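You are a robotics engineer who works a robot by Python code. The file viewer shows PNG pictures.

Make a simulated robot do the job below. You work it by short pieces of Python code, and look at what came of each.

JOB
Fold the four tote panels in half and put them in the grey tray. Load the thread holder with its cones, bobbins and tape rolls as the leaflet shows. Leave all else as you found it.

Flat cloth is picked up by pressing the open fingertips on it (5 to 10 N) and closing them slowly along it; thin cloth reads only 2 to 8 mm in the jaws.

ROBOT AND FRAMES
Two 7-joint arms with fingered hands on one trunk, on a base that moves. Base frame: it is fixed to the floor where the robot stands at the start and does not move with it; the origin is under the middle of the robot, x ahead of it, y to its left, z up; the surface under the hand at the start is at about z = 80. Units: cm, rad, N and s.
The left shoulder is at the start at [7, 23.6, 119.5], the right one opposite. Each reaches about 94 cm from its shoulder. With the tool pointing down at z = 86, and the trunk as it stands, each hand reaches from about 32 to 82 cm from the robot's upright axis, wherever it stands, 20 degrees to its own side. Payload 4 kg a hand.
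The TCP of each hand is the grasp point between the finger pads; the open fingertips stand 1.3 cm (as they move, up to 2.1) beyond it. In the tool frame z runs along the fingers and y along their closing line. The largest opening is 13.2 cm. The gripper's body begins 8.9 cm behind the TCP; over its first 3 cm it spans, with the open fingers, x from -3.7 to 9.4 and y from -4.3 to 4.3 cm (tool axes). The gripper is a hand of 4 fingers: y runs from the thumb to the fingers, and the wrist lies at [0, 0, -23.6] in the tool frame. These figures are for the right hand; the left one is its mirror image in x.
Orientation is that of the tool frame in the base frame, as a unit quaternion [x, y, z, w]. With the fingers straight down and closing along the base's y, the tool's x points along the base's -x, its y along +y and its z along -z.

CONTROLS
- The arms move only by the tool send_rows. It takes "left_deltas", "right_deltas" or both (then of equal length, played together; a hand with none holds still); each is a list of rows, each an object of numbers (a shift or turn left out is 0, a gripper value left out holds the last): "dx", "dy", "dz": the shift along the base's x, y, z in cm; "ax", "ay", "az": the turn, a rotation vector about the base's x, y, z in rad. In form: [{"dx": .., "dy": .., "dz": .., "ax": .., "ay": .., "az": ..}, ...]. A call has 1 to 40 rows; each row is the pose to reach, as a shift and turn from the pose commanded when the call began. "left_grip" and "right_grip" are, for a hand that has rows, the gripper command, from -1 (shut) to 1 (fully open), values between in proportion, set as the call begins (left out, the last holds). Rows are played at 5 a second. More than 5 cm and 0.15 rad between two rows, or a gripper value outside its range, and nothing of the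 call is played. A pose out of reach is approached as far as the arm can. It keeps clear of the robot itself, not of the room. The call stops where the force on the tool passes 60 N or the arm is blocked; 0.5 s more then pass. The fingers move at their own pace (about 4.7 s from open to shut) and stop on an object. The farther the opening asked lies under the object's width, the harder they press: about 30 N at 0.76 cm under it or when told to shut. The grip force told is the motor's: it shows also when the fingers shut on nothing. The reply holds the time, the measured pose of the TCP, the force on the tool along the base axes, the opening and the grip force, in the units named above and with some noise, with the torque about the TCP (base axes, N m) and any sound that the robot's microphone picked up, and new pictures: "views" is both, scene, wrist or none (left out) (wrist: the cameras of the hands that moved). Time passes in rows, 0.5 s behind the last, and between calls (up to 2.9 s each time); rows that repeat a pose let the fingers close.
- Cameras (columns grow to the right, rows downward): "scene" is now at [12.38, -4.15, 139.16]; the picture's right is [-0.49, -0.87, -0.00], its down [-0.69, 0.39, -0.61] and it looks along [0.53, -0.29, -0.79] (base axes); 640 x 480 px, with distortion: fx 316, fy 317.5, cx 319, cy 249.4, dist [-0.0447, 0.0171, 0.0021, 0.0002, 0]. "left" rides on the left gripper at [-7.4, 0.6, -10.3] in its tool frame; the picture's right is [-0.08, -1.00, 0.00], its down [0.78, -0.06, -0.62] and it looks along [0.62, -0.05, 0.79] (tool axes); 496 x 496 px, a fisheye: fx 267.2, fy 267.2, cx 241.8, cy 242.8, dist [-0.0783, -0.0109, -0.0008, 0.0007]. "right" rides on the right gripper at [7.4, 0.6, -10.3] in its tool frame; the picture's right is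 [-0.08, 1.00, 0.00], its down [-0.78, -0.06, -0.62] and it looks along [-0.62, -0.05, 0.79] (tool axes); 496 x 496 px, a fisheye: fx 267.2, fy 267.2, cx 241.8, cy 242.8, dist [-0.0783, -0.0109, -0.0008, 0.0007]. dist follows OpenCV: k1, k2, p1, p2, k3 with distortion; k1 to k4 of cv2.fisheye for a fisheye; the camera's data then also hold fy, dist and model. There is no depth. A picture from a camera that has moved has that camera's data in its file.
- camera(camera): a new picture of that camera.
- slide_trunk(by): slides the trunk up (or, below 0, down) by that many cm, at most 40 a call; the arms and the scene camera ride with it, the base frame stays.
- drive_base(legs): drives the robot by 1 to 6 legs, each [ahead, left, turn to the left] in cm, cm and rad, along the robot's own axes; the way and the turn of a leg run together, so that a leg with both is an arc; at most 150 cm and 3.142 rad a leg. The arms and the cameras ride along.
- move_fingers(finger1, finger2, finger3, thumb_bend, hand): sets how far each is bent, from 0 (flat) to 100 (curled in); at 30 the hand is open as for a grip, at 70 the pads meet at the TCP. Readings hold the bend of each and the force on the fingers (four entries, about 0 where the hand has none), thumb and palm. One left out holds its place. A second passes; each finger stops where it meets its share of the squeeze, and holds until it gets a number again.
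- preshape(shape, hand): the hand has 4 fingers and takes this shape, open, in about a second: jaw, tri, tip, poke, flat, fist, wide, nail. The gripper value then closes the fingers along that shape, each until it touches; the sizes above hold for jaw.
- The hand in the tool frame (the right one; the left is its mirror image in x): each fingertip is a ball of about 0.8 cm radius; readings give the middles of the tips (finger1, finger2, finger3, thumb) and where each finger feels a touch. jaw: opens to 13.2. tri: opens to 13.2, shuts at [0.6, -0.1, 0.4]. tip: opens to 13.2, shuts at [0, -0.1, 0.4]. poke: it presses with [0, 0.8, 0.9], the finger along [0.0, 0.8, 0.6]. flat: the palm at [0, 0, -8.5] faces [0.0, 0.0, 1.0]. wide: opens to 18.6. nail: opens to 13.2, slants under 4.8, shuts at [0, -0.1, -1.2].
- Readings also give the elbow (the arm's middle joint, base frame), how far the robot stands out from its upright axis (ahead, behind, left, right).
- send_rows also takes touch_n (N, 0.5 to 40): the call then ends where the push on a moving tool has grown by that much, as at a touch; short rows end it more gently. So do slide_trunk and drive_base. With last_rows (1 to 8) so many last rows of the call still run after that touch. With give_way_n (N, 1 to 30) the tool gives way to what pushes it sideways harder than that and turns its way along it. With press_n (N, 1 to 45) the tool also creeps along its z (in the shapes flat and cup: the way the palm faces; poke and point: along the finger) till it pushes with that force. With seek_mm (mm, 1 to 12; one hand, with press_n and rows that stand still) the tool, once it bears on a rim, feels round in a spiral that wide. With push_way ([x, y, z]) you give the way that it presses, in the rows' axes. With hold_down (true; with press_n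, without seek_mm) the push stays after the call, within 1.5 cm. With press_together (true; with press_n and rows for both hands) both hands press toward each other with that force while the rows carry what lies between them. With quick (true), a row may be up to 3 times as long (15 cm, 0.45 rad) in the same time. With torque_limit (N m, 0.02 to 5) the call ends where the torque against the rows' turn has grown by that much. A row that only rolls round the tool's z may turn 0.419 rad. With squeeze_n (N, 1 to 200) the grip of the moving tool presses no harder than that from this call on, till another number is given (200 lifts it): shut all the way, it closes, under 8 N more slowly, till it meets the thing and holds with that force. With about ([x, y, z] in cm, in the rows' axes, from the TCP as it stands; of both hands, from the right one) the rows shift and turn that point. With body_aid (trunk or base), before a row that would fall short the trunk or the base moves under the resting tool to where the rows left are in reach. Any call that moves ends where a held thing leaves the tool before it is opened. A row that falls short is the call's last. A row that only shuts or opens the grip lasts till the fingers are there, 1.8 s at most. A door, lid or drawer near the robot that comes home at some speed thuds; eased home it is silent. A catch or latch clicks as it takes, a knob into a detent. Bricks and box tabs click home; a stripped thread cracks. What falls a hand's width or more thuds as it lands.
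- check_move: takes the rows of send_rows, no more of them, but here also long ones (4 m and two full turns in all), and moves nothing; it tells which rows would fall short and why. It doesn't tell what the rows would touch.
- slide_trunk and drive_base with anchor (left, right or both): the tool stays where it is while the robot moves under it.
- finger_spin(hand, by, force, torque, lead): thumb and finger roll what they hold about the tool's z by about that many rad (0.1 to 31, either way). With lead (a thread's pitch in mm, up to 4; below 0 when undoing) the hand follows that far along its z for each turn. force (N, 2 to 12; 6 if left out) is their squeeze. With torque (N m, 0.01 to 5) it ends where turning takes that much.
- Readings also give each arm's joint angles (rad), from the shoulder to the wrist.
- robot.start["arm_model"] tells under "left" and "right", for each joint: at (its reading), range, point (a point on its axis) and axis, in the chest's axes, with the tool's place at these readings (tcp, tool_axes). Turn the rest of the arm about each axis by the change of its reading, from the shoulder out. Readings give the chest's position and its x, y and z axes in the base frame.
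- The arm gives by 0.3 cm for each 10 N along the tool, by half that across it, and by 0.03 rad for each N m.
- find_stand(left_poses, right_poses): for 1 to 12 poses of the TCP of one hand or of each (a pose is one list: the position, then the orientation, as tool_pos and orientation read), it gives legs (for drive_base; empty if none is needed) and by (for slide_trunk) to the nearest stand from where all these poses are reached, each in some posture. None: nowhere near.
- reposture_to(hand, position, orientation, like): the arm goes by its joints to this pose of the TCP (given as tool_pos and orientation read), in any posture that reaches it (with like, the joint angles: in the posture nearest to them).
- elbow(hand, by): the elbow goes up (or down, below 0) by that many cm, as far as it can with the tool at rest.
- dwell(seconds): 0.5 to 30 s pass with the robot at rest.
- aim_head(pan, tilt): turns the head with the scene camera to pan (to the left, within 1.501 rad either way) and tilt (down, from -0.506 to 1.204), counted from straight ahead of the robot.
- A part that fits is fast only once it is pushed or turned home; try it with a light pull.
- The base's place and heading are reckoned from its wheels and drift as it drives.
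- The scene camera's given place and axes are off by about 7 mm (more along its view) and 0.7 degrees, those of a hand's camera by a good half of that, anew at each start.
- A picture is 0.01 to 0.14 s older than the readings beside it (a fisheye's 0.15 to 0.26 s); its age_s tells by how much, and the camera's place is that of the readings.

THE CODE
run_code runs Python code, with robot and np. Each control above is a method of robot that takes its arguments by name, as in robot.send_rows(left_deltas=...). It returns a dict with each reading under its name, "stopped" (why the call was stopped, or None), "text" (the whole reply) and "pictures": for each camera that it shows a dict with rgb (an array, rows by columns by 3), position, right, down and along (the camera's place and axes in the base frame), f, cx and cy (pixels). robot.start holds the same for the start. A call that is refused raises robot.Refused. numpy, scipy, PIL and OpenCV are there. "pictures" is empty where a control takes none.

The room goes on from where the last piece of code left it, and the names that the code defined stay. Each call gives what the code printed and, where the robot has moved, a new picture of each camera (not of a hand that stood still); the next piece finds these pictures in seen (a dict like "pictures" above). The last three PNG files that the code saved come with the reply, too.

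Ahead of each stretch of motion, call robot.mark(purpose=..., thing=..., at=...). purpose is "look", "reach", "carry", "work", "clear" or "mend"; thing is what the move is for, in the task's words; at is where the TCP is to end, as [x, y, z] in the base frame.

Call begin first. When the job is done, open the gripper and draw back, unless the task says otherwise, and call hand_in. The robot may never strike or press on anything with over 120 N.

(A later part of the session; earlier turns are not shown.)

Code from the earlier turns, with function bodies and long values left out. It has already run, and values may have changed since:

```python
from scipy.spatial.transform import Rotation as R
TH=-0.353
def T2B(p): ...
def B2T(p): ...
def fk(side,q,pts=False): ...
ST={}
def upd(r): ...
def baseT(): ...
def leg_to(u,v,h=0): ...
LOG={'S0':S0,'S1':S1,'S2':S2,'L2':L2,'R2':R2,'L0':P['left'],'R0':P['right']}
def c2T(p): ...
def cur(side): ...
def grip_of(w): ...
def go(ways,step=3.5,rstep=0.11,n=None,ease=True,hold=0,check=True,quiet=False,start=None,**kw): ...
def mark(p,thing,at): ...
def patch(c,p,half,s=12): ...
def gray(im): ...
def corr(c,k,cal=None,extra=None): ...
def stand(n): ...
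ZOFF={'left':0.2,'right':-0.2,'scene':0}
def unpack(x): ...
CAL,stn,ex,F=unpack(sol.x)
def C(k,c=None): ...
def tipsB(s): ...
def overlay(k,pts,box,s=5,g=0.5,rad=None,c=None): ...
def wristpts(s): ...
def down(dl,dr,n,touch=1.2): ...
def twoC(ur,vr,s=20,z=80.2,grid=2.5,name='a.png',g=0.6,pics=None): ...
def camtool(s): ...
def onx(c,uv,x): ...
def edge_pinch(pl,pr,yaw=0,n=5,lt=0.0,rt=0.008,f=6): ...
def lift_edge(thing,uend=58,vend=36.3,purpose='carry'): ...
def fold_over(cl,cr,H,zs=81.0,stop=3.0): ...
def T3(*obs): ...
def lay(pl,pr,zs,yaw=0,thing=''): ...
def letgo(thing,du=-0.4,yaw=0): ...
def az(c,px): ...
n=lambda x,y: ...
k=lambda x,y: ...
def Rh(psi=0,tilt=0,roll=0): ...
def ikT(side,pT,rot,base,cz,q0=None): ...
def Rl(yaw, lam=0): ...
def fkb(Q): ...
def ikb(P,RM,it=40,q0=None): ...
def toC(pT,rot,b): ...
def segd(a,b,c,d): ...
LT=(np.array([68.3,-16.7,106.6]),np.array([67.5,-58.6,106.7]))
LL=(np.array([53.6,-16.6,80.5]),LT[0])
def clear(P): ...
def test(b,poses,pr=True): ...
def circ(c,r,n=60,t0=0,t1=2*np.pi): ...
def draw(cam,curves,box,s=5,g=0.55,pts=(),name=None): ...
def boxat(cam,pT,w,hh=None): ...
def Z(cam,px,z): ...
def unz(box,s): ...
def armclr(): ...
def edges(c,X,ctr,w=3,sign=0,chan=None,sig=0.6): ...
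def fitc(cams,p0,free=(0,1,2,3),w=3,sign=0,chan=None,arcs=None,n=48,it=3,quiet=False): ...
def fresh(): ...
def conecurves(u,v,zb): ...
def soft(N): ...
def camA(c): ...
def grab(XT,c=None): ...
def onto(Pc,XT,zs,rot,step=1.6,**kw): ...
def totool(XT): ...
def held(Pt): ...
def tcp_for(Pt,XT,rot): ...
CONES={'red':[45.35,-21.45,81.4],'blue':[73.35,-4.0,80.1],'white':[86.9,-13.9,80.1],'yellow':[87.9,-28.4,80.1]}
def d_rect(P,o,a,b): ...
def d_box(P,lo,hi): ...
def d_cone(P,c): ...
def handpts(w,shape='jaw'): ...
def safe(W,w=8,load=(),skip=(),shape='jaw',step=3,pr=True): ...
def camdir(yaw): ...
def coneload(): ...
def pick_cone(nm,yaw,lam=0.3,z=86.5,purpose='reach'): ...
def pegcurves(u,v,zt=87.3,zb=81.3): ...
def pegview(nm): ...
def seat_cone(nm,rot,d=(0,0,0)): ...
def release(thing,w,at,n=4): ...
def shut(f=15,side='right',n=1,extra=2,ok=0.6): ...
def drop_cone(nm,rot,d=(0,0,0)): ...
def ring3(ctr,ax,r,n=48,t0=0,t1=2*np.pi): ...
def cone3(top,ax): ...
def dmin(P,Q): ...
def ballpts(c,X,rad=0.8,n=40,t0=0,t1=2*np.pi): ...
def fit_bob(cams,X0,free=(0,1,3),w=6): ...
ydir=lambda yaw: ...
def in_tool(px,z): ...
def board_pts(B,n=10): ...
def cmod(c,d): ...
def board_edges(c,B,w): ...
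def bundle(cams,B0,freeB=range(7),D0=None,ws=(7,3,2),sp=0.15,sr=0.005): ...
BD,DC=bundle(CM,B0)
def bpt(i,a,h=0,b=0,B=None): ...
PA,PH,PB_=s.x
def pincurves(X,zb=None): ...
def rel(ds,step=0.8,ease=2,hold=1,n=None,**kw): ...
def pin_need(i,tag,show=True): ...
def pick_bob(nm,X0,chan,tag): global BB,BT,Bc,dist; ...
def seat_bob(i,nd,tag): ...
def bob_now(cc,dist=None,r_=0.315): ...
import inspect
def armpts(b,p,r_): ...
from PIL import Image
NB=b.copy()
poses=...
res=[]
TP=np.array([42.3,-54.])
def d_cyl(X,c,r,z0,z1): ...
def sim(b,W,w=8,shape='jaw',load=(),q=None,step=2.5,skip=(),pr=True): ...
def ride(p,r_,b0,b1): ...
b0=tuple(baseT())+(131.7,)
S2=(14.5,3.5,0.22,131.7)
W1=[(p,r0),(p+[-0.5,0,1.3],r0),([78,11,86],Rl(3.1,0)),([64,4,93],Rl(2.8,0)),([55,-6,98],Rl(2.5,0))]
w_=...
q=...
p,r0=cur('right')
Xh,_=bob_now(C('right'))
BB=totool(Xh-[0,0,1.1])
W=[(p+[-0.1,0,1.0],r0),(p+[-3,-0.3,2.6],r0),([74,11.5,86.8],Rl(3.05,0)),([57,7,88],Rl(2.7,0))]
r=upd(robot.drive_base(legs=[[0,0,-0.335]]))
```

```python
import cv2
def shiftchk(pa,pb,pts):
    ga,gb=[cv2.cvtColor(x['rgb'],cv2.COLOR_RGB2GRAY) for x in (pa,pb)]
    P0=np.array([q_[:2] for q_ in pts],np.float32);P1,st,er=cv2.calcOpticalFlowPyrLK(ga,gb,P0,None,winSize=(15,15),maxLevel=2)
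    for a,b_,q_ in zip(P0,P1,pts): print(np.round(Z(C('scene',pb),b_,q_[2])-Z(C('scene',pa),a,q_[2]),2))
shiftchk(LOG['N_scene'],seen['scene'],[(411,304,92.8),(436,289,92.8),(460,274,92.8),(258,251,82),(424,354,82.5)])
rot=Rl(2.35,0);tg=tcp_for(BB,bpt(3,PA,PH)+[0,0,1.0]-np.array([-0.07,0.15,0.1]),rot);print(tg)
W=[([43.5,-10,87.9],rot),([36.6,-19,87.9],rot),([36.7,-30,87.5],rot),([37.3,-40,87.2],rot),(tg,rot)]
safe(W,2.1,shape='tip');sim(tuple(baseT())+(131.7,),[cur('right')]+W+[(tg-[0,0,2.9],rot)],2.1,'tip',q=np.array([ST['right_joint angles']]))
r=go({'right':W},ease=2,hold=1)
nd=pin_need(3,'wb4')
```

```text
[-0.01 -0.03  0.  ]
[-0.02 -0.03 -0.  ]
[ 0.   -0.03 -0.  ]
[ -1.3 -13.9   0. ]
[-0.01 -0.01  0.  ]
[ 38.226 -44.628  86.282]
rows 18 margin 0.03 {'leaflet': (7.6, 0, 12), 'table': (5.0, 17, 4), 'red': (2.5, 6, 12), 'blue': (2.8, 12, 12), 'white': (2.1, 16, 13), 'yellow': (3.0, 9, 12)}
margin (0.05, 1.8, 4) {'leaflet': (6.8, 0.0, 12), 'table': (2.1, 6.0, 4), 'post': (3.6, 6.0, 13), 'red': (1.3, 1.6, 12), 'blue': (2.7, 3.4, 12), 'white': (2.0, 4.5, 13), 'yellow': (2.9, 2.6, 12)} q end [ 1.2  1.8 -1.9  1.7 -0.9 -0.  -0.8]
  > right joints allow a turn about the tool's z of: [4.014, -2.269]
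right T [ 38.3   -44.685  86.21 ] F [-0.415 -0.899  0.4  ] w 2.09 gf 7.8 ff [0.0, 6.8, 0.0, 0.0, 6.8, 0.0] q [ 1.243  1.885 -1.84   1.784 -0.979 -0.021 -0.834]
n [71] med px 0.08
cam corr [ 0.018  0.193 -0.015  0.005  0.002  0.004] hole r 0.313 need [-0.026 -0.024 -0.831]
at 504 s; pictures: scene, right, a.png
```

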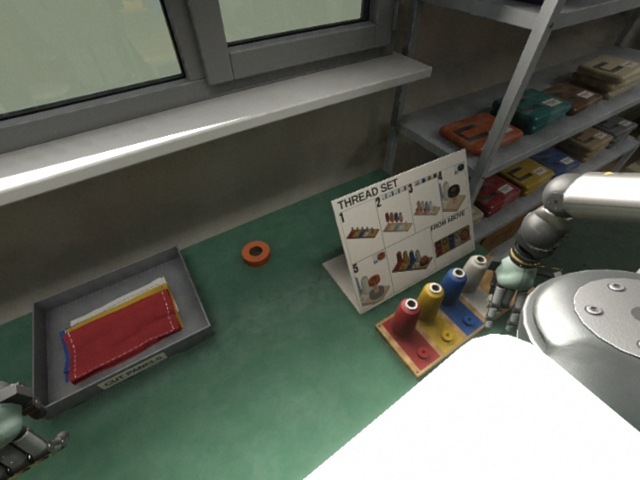

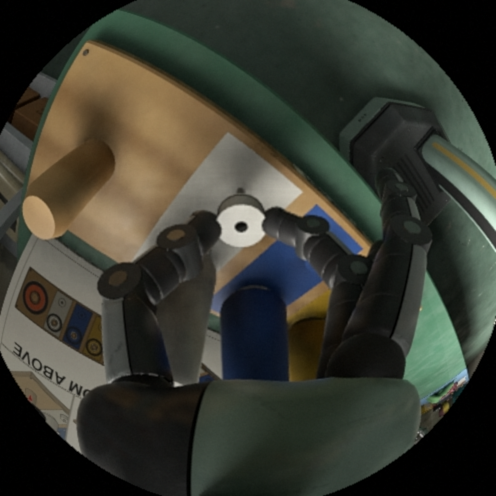

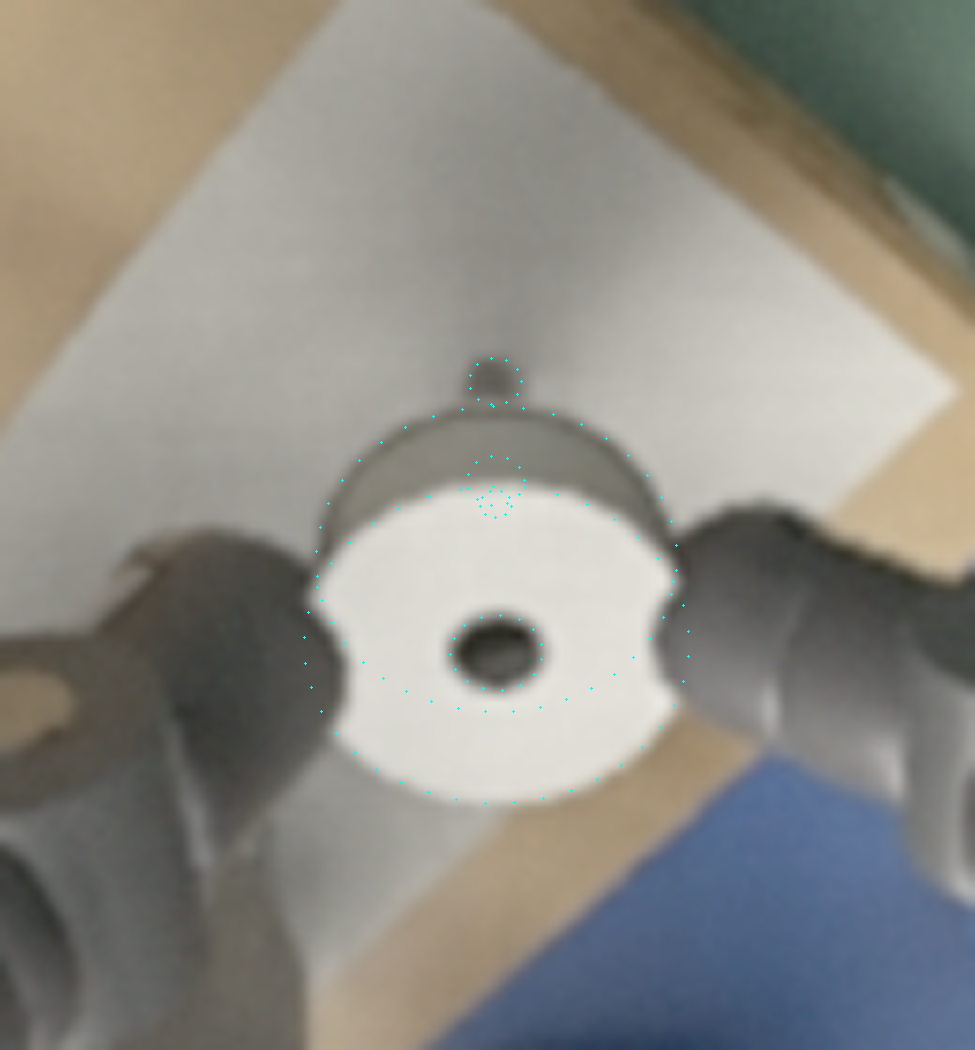

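```python
z0=cur('right')[0][2]
r=rel([nd+[0,0,0.3],nd+[0,0,-0.5],nd+[0,0,-2.3]],step=0.35,ease=False,hold=0,touch_n=2);print('sank',cur('right')[0][2]-z0-nd[2])
nd=pin_need(3,'wb5')
```

```text
STOPPED: stopped in row 9 (right hand): the force on the tool changed by as much as was asked; the commanded pose now lies on the row's line, as far along as the tool got
  > right joints allow a turn about the tool's z of: [4.014, -2.269]
  > stopped in row 9 (right hand): the force on the tool changed by as much as was asked; the commanded pose now lies on the row's line, as far along as the tool got
right T [ 38.297 -44.792  83.35 ] F [-0.262 -0.736  0.9  ] w 2.09 gf 7.9 ff [0.1, 7.5, 0.0, 0.1, 7.7, 0.0] q [ 1.211  1.831 -1.909  1.735 -0.878 -0.017 -0.829]
sank -2.029296253663452
n [57] med px 0.09
cam corr [ 0.036  0.273 -0.036  0.005  0.001  0.002] hole r 0.355 need [-0.08  -0.052  2.039]
at 507 s; pictures: scene, right, a.png
```

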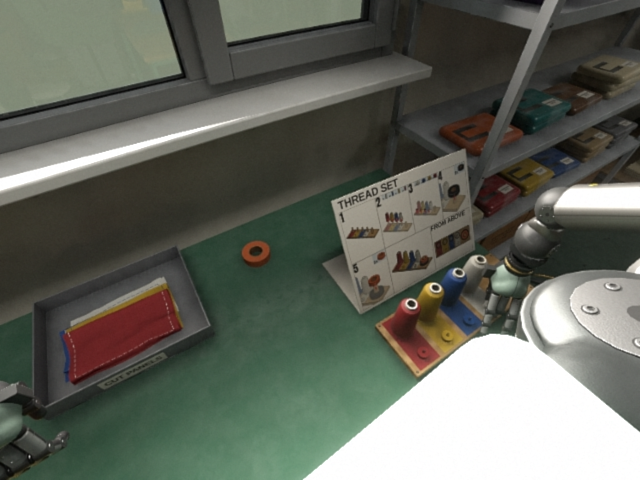

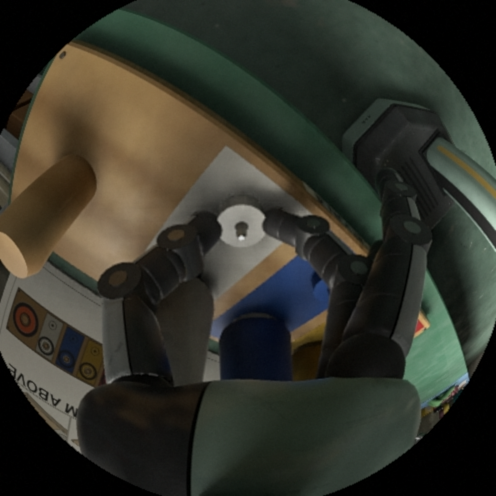

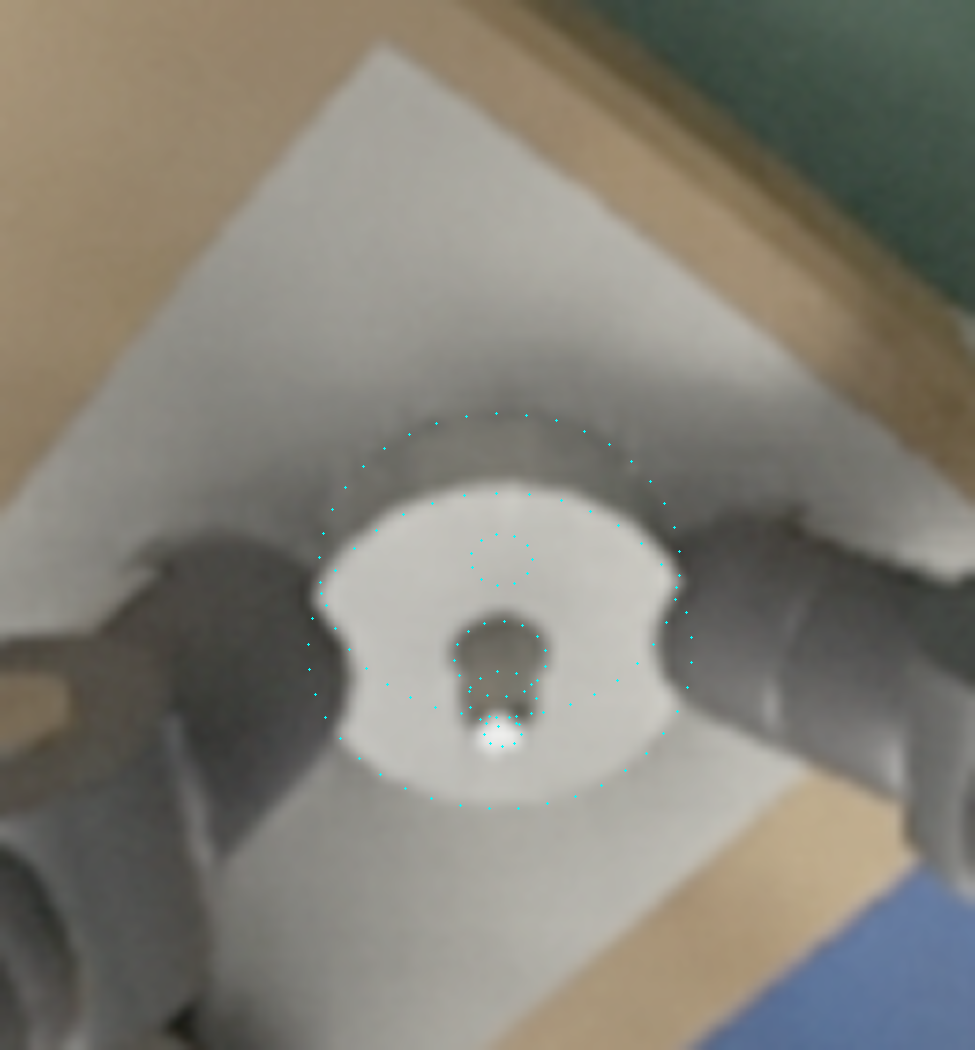

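```python
def corr(tag):
    c=C('right',LOG[tag]);_,d=bundle([c],BD,freeB=[],ws=(7,3,2),sp=0.4,sr=0.008);return cmod(c,d[0])
cA,cB=corr('wb4'),corr('wb5')
def postcurves(P,r=1.7,rt=1.45,z0=81.4): return [circ([P[0],P[1],z0],r),circ([P[0],P[1],P[2]-0.6],r),circ(P,rt)]
P0=[42.3,-54,88.4]
draw(cA,postcurves(P0),(0,110,150,260),6,name='a.png');draw(cB,postcurves(P0),(0,135,150,285),6,name='b.png')
Image.fromarray(LOG['M_r']['rgb']).resize((992,992),Image.BICUBIC).save('c.png')
```

```text
Traceback (most recent call last):
  File "code182", line 3, in <module>
    cA,cB=corr('wb4'),corr('wb5')
          ~~~~^^^^^^^
  File "code182", line 2, in corr
    c=C('right',LOG[tag]);_,d=bundle([c],BD,freeB=[],ws=(7,3,2),sp=0.4,sr=0.008);return cmod(c,d[0])
  File "code55", line 4, in C
    return corr(c,k,CAL,np.array([0,0,ZOFF[k],0,0,0]))
TypeError: corr() takes 1 positional argument but 4 were given
at 507 s; pictures: none, as the robot has not moved
```

```python
import linecache,gc,types
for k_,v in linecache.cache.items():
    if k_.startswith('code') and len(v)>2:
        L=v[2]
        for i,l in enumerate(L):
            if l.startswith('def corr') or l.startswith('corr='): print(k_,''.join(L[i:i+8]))
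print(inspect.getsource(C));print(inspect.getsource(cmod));print(CAL,ZOFF)
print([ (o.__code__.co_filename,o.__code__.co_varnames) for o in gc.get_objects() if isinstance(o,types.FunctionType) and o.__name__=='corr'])
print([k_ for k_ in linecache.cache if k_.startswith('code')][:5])
```

```text
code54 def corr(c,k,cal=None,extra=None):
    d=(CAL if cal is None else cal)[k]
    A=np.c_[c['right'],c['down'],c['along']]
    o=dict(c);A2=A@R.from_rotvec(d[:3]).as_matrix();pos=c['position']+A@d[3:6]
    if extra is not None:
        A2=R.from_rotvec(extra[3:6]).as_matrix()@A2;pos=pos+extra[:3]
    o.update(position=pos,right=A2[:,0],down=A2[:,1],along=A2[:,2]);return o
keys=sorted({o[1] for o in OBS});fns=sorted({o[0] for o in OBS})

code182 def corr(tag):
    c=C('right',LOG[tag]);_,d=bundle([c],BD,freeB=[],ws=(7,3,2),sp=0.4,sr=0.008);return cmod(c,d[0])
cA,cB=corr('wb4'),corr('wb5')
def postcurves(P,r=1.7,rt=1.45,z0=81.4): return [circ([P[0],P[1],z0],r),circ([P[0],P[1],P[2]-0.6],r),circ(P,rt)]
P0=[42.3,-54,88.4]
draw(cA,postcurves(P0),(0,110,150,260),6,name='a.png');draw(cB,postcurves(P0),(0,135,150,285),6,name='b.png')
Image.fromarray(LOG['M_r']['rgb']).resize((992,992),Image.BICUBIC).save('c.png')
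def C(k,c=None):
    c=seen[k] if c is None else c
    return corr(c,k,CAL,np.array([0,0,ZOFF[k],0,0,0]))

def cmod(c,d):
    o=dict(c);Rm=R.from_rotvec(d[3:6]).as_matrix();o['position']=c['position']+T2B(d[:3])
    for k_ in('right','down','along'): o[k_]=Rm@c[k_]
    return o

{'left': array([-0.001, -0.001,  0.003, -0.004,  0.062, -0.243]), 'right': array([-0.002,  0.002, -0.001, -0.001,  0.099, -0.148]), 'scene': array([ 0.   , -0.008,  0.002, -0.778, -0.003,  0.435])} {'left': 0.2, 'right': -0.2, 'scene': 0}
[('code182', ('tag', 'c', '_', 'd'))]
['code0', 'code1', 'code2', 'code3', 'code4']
at 507 s; pictures: none, as the robot has not moved
```

```python
def corr(c,k,cal=None,extra=None):
    d=(CAL if cal is None else cal)[k]
    A=np.c_[c['right'],c['down'],c['along']]
    o=dict(c);A2=A@R.from_rotvec(d[:3]).as_matrix();pos=c['position']+A@d[3:6]
    if extra is not None:
        A2=R.from_rotvec(extra[3:6]).as_matrix()@A2;pos=pos+extra[:3]
    o.update(position=pos,right=A2[:,0],down=A2[:,1],along=A2[:,2]);return o
# did my other new names replace earlier helpers?
import re
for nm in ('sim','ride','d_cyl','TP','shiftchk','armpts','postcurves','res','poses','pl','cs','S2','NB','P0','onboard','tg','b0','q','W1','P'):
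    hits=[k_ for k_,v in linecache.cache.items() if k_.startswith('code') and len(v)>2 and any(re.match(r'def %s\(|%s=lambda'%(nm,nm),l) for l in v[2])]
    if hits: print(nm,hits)
def onboard(tag):
    c=C('right',LOG[tag]);_,d=bundle([c],BD,freeB=[],ws=(7,3,2),sp=0.4,sr=0.008);return cmod(c,d[0])
cA,cB=onboard('wb4'),onboard('wb5')
def postcurves(P,r=1.7,rt=1.45,z0=81.4): return [circ([P[0],P[1],z0],r),circ([P[0],P[1],P[2]-0.6],r),circ(P,rt)]
PO=[42.3,-54,88.4]
draw(cA,postcurves(PO),(0,110,150,260),6,name='a.png');draw(cB,postcurves(PO),(0,135,150,285),6,name='b.png')
Image.fromarray(LOG['M_r']['rgb']).resize((992,992),Image.BICUBIC).save('c.png')
```

```text
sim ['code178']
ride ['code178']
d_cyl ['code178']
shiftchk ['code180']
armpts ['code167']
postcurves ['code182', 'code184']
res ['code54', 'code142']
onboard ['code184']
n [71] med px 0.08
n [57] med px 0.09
at 507 s; pictures: a.png, b.png, c.png
```

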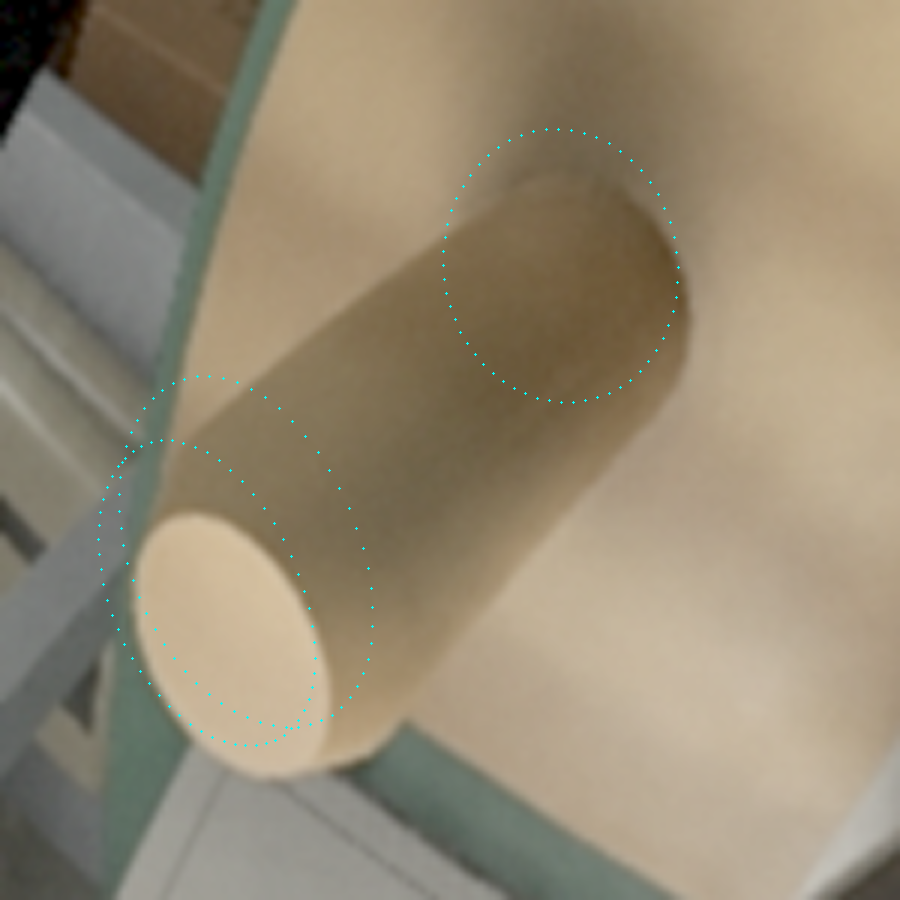

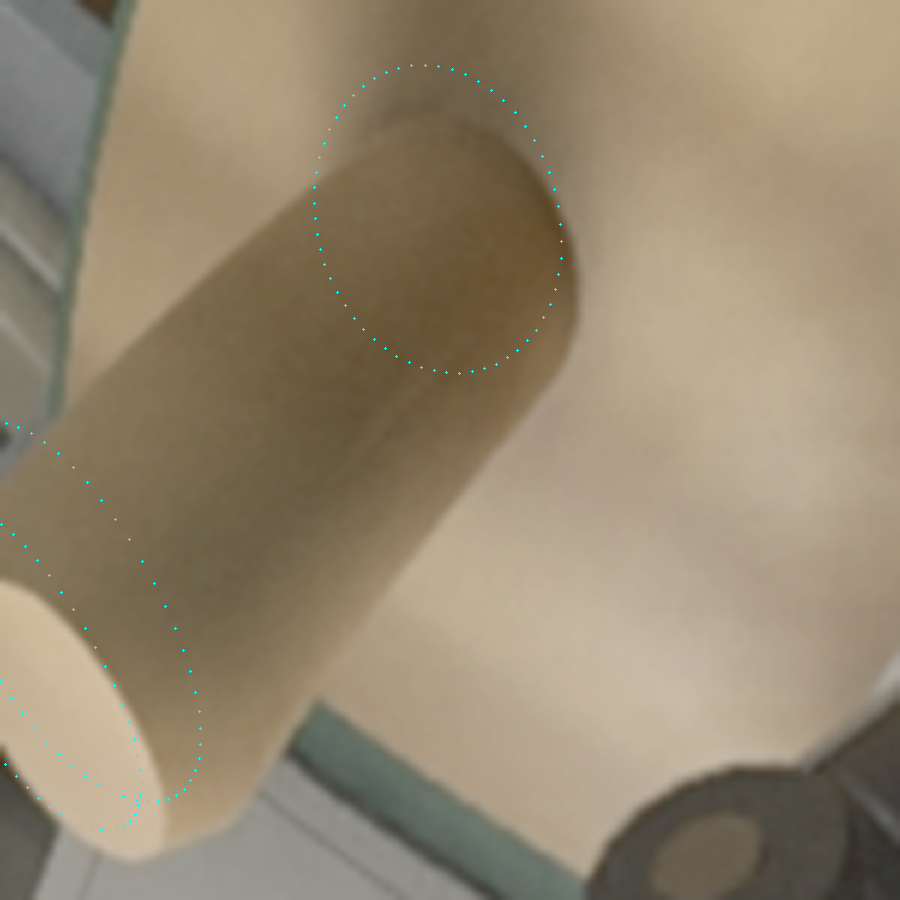

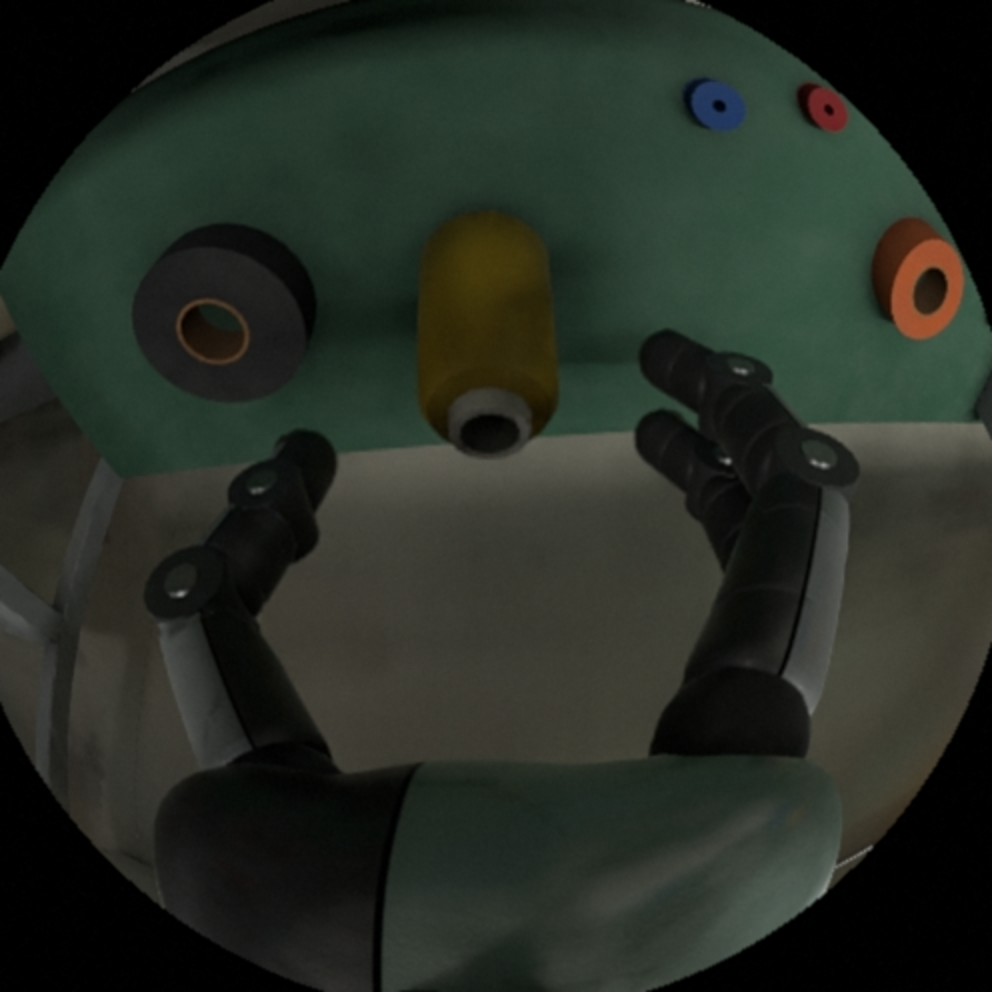

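```python
X=Z(cA,(232/6,110+645/6),88.4);print(X)
pt=fitc([cA],np.r_[X,1.25],free=(0,1,3),sign=-1,w=4)
pt=fitc([cA,cB],pt,free=(0,1,2,3),sign=-1,w=3,arcs=[(0,2*np.pi),(0,2*np.pi)])
cH,cS=onboard('hov_white'),onboard('set_white')
PO=pt[:3]
draw(cA,postcurves(PO,1.65,pt[3]),(0,110,150,260),6,name='a.png');draw(cB,postcurves(PO,1.65,pt[3]),(0,135,150,285),6,name='b.png')
draw(cH,postcurves(PO,1.65,pt[3]),boxat(cH,PO-[0,0,3],70) if False else (0,0,496,496),2.2,name='c.png')
cM=C('right',LOG['M_r']);cG=C('right',LOG['got_yellow'])
X=Z(cM,(213/2,331/2),82.2);print(X)
pb=fitc([cM],np.r_[X,1.9],free=(0,1,3),sign=1,w=3)
po=fitc([cM],np.r_[pb[:3],5.2],free=(0,1,3),w=4)
print(B2T(cM['position']),B2T(cG['position']))
```

```text
[ 42.481 -53.46   88.4  ]
fit [ 42.601 -53.565  88.4     1.275] med res px 0.07
fit [ 42.793 -53.656  88.244   1.3  ] med res px 0.07
n [107] med px 0.09
n [72] med px 0.13
[ 88.607 -42.023  82.2  ]
fit [ 88.618 -42.168  82.2     1.881] med res px 0.07
fit [ 88.622 -42.147  82.2     5.194] med res px 0.12
[ 75.54  -27.688 101.816] [ 77.985 -27.587  94.446]
at 507 s; pictures: a.png, b.png, c.png
```

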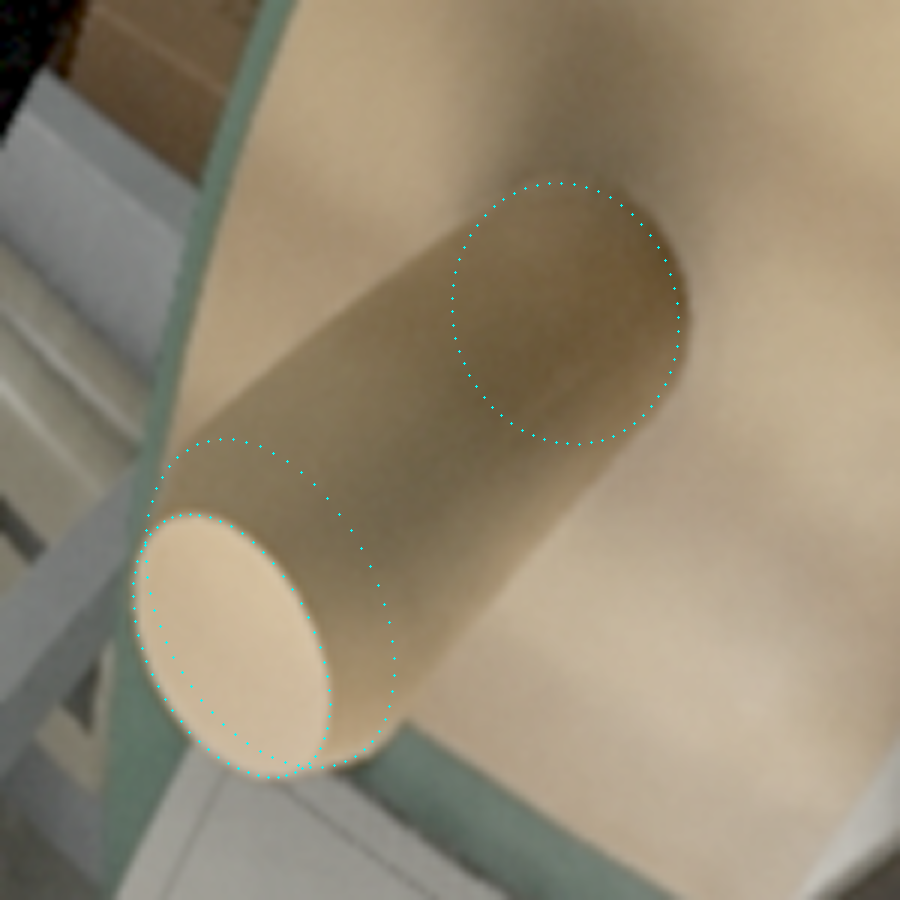

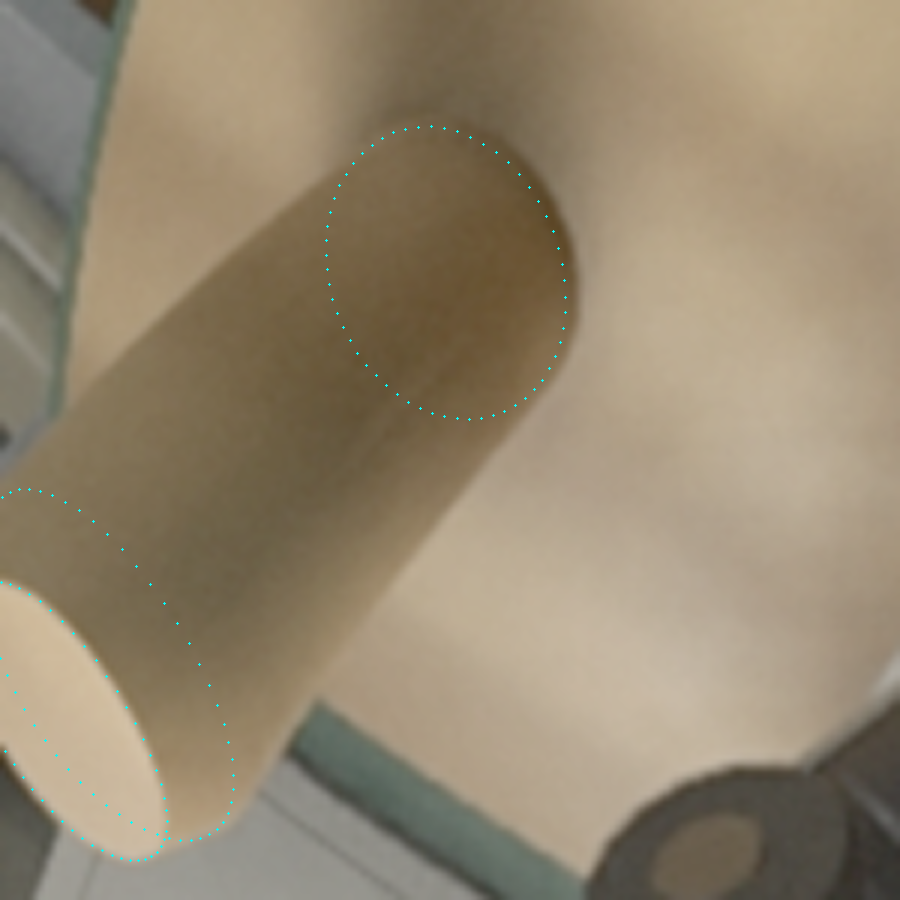

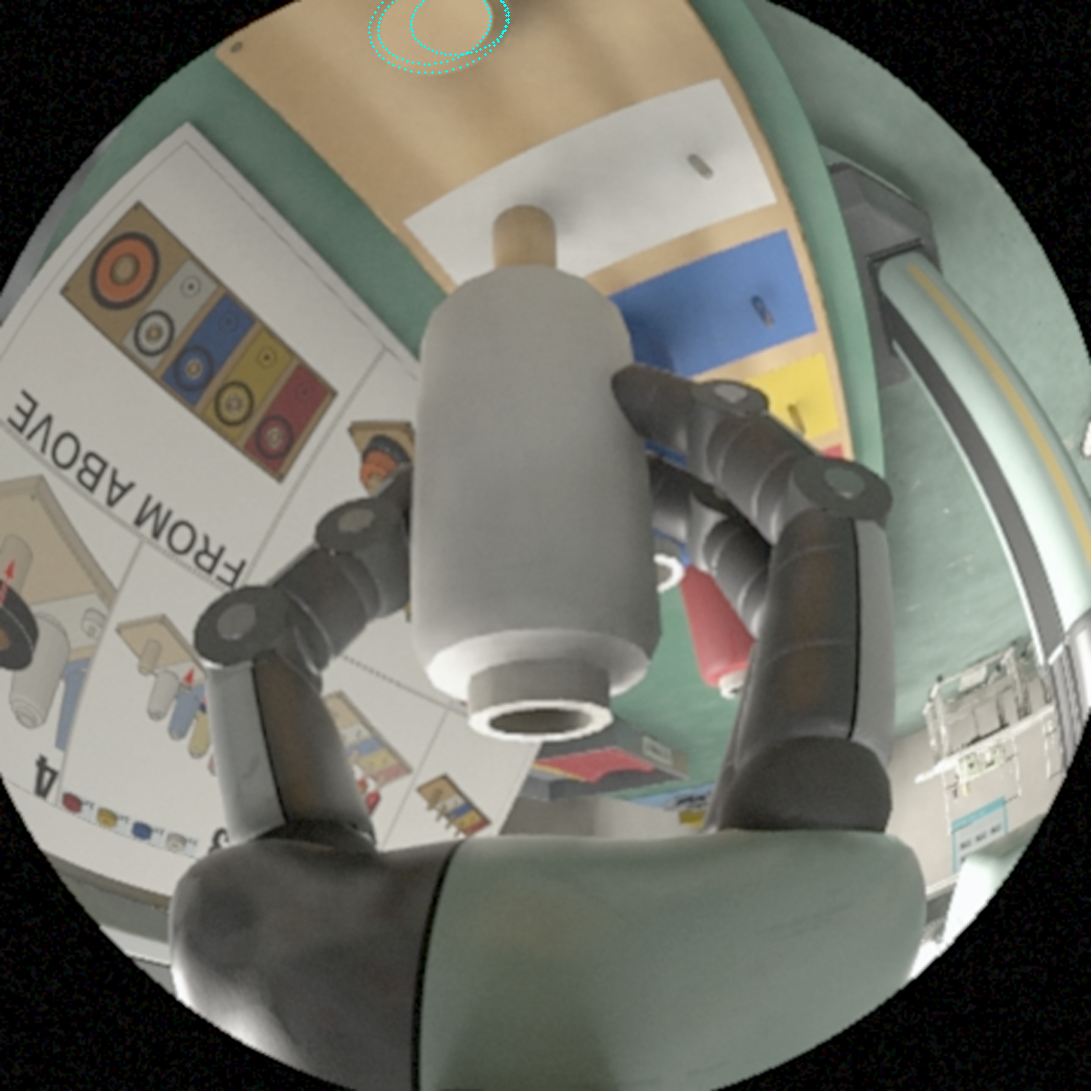

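```python
TP=np.array([42.72,-53.6])
Wb=[([62,0,90],Rl(1.5,0.1)),([76,-2,88],Rl(1.5,0.17)),([85,-11,87],Rl(1.5,0.17)),([87,-26,86.5],Rl(1.5,0.17)),([88.6,-42.1,85.5],Rl(1.5,0.17)),([88.6,-42.1,82.1],Rl(1.5,0.17))]
for b in [(14,4,0.25,131.7),(14,8,0.35,131.7),(15,8,0.3,131.7),(14,2,0.25,131.7),(15,3,0.3,131.7),(13,6,0.4,131.7),(14,10,0.45,131.7)]:
    print(b,end=' ');sim(b,Wb,13,'tri',skip=('table','flap'))
print('orange from N');
for lam in (0.15,0.2,0.25,0.3):
  for b in [(12,17,0.07,131.7),(14,15,0.1,131.7)]:
    print(lam,b,end=' ');sim(b,[([70,-2,88],Rl(1.4,lam)),([86.4,-1.8,85.5],Rl(1.4,lam)),([86.4,-1.8,82.1],Rl(1.4,lam))],11,'tri',skip=('table','flap'))
draw(cM,[circ(pb[:3],pb[3]),circ(po[:3],po[3]),circ([po[0],po[1],80],po[3])],(55,100,175,220),7,name='a.png')
```

```text
(14, 4, 0.25, 131.7) margin (0.35, 5.0, 4) {'leaflet': (5.9, 5.0, 26), 'sill': (4.1, 4.0, 29), 'prop': (4.9, 2.9, 16)} q end [ 1.3  0.7 -2.2  0.4 -0.8  0.6  0.4]
(14, 8, 0.35, 131.7) margin (0.33, 5.0, 4) {'leaflet': (5.7, 5.0, 26), 'sill': (4.0, 4.0, 29), 'prop': (4.9, 2.9, 16)} q end [ 1.2  0.9 -2.2  0.4 -0.7  0.7  0.4]
(15, 8, 0.3, 131.7) margin (0.35, 5.0, 4) {'leaflet': (6.0, 5.0, 26), 'sill': (3.9, 4.0, 29), 'prop': (4.9, 2.9, 16)} q end [ 1.3  0.8 -2.2  0.4 -0.8  0.6  0.3]
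(14, 2, 0.25, 131.7) margin (0.38, 0.0, 5) {'leaflet': (6.6, 5.0, 26), 'sill': (4.1, 4.0, 29), 'prop': (4.9, 2.9, 16)} q end [ 1.3  0.8 -2.1  0.5 -0.8  0.4  0.3]
(15, 3, 0.3, 131.7) margin (0.37, 0.0, 5) {'leaflet': (7.1, 0.0, 11), 'sill': (4.1, 4.0, 29), 'prop': (4.9, 2.9, 16)} q end [ 1.3  0.9 -2.   0.7 -0.8  0.4  0.3]
(13, 6, 0.4, 131.7) margin (0.34, 0.0, 5) {'leaflet': (6.2, 5.0, 26), 'sill': (4.0, 4.0, 29), 'prop': (4.9, 2.9, 16)} q end [ 1.2  0.9 -2.1  0.4 -0.8  0.6  0.3]
(14, 10, 0.45, 131.7) margin (0.27, 0.0, 4) {'leaflet': (5.7, 5.0, 26), 'sill': (3.9, 4.0, 29), 'prop': (4.9, 2.9, 16)} q end [ 1.2  1.  -2.2  0.4 -0.7  0.7  0.4]
orange from N
0.15 (12, 17, 0.07, 131.7) margin (0.33, 2.0, 3) {'sill': (6.0, 1.0, 20)} q end [ 1.4  0.1 -2.2  0.4 -0.9  0.4  0.8]
0.15 (14, 15, 0.1, 131.7) margin (0.39, 0.0, 5) {'sill': (6.0, 1.0, 29)} q end [ 1.4  0.3 -2.1  0.7 -1.   0.2  0.9]
0.2 (12, 17, 0.07, 131.7) margin (0.39, 0.0, 5) {'sill': (7.1, 1.0, 20)} q end [ 1.4  0.2 -2.1  0.6 -0.9  0.2  0.8]
0.2 (14, 15, 0.1, 131.7) margin (0.39, 0.0, 5) {'sill': (7.0, 1.0, 29)} q end [ 1.4  0.3 -2.1  0.8 -0.9  0.1  0.9]
0.25 (12, 17, 0.07, 131.7) margin (0.4, 0.0, 5) {} q end [ 1.4  0.3 -2.   0.7 -0.9  0.1  0.8]
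0.25 (14, 15, 0.1, 131.7) margin (0.39, 0.0, 5) {} q end [ 1.4  0.4 -2.   0.9 -0.9 -0.   0.9]
0.3 (12, 17, 0.07, 131.7) margin (0.4, 0.0, 5) {} q end [ 1.4  0.3 -2.   0.8 -0.9 -0.   0.9]
0.3 (14, 15, 0.1, 131.7) margin (0.39, 0.0, 5) {} q end [ 1.4  0.4 -2.   1.  -0.9 -0.1  1. ]
at 507 s; pictures: a.png
```

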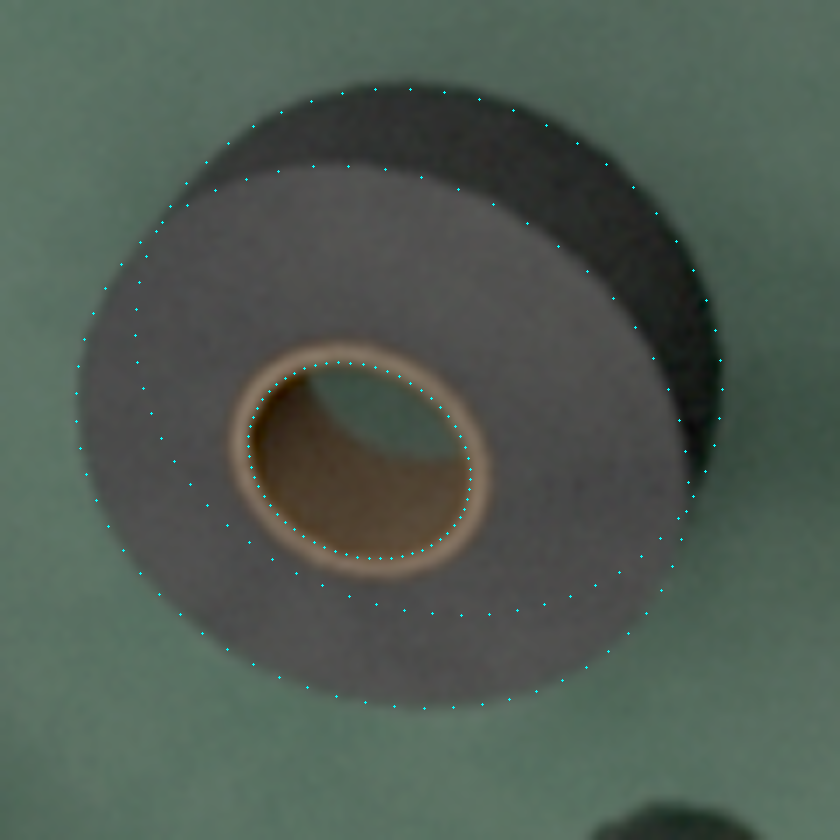

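```python
p,r0=cur('right');F2=(14.5,5,0.3)
W=[(p+[0,0,2.6],r0),(p+[-0.6,2.5,4.0],r0),([36.8,-36,87.7],r0),([36.6,-29,87.9],r0),([36.3,-19.5,88.3],r0),([43.5,-8.5,88.5],Rl(2.15,0.03)),([51,-3,89.3],Rl(1.7,0.09)),([59,0,90],Rl(1.27,0.15))]
safe(W,4.1,shape='tip');sim(tuple(baseT())+(131.7,),[(p,r0)]+W,4.1,'tip',q=np.array([ST['right_joint angles']]))
print(ride(*W[-1],baseT(),F2)[0],ride(cur('left')[0],r0,baseT(),F2)[0],leg_to(*F2))
mark('clear','white bobbin',W[-1][0])
r=upd(robot.send_rows(right_deltas=[{}],right_grip=grip_of(4.1)));print(ST['right_width'],ST['right_finger forces'])
assert ST['right_width']>3.3
r=go({'right':W});assert not r['stopped']
mark('reach','black tape roll',[88.6,-42.1,82.1])
r=upd(robot.preshape(shape='tri',hand='right'));print(ST['right_width'],ST['right_fingertips'])
r=upd(robot.drive_base(legs=[leg_to(*F2)]));print(r['stopped'],baseT(),cur('right')[0],ST['chest position'])
```

```text
rows 27 margin 0.01 {'leaflet': (10.7, 19, 12), 'tray': (10.3, 26, 0), 'table': (3.8, 0, 4), 'red': (2.4, 12, 12), 'blue': (2.7, 6, 12), 'white': (1.9, 2, 12), 'yellow': (2.9, 9, 12)}
margin (0.04, 5.5, 4) {'table': (2.1, 0.0, 4), 'post': (2.9, 0.0, 13), 'red': (1.2, 5.3, 12), 'blue': (2.6, 3.3, 12), 'white': (1.9, 2.0, 12), 'yellow': (2.8, 4.2, 12)} q end [ 1.7  0.7 -2.1  2.1 -1.1 -0.3  1.7]
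[64.112 -0.831 90.   ] [50.069 41.645 98.97 ] [0.1906185693003428, -12.352438892482184, 0.23199999999999998]
4.26 [0.0, 0.1, 0.0, 0.0, 0.0, 0.0]
  > right joints allow a turn about the tool's z of: [1.396, -4.712]
right T [59.093  0.031 90.   ] F [-0.005 -0.854  0.5  ] w 3.97 gf 0.0 ff [0.0, 0.0, 0.0, 0.0, 0.0, 0.0] q [ 1.566  0.721 -1.929  2.053 -1.264 -0.323  1.679]
13.19 [[2.34, 7.42, 0.56], [-0.03, 7.19, 0.57], [-2.29, 10.19, -1.14], [-0.02, -7.3, 0.53]]
None [14.165  4.42   0.304] [64.305 -1.011 89.95 ] [15.47, -0.93, 131.69]
at 517 s; pictures: scene, right, left
```

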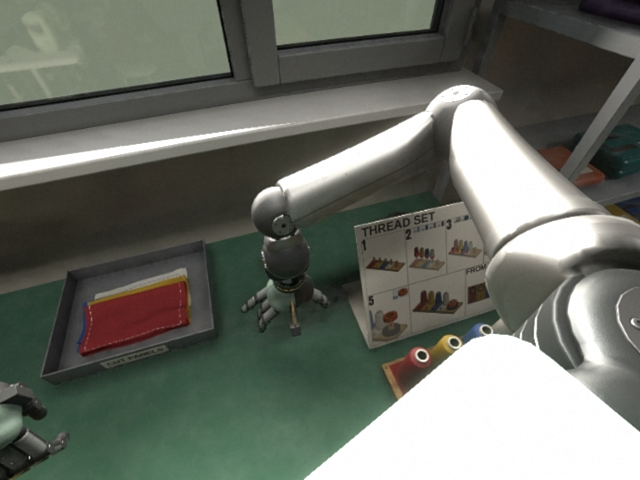

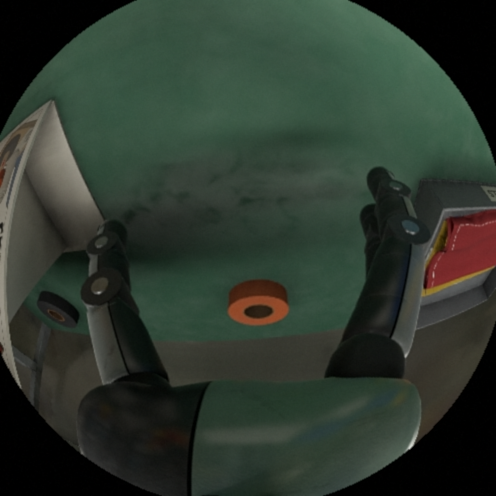

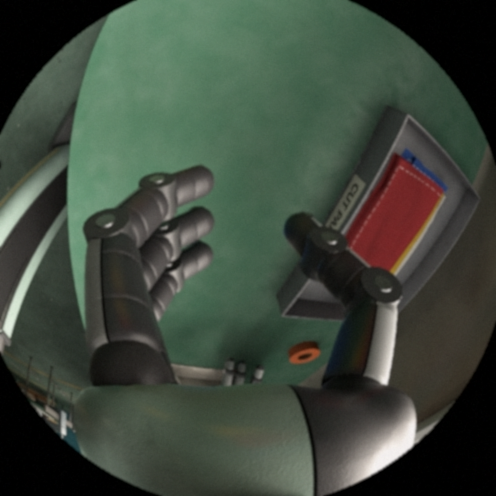

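```python
cs=C('scene');print('leaflet corner',Z(cs,(354.5,225.5),106.6),'bottom',Z(cs,(369.5,348.5),80.3),'red cone',Z(cs,(422,355),92.8))
rot=Rl(1.5,0.17)
W=[([76,-2,88.2],rot),([85,-10,87.2],rot),([87.2,-24,86.6],rot),([88.0,-36,86.2],rot),([88.3,-42.1,85.6],rot)]
sim(tuple(baseT())+(131.7,),[cur('right')]+W,13,'tri',q=np.array([ST['right_joint angles']]))
r=go({'right':W},ease=2,hold=1);fresh();print(armclr())
P=np.array([c2T(p) for p in fk('right',np.array(ST['right_joint angles']),True)]);print(np.round(P[2:6],1))
c=C('right');LOG['bk1']=seen['right']
draw(c,[circ(pb[:3],pb[3]),circ(po[:3],po[3])],(100,80,400,380),3.3,name='a.png')
```

```text
leaflet corner [ 69.499 -16.608 106.6  ] bottom [ 54.466 -16.566  80.3  ] red cone [ 45.474 -22.026  92.8  ]
margin (0.29, 0.0, 5) {'leaflet': (6.7, 0.0, 11), 'sill': (4.3, 5.0, 29), 'table': (3.9, 5.0, 7), 'prop': (5.3, 3.2, 16)} q end [ 1.4  1.  -2.1  0.7 -0.9  0.4  0.3]
  > right joints allow a turn about the tool's z of: [3.316, -3.491]
right T [ 88.223 -42.01   85.56 ] F [-0.38  -0.993  0.4  ] w 13.19 gf 0.1 ff [0.1, 0.1, 0.1, 0.0, 0.0, 0.0] q [ 1.466  0.991 -2.124  0.77  -0.876  0.346  0.344]
([9.6, 4.0, 28.7], array([ 56., -36., 128.]))
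[[ 36.2 -22.4 131.1]
 [ 56.5 -35.8 127.9]
 [ 82.  -38.9 116.3]
 [ 83.9 -41.6 109.2]]
at 522 s; pictures: scene, right, a.png
```

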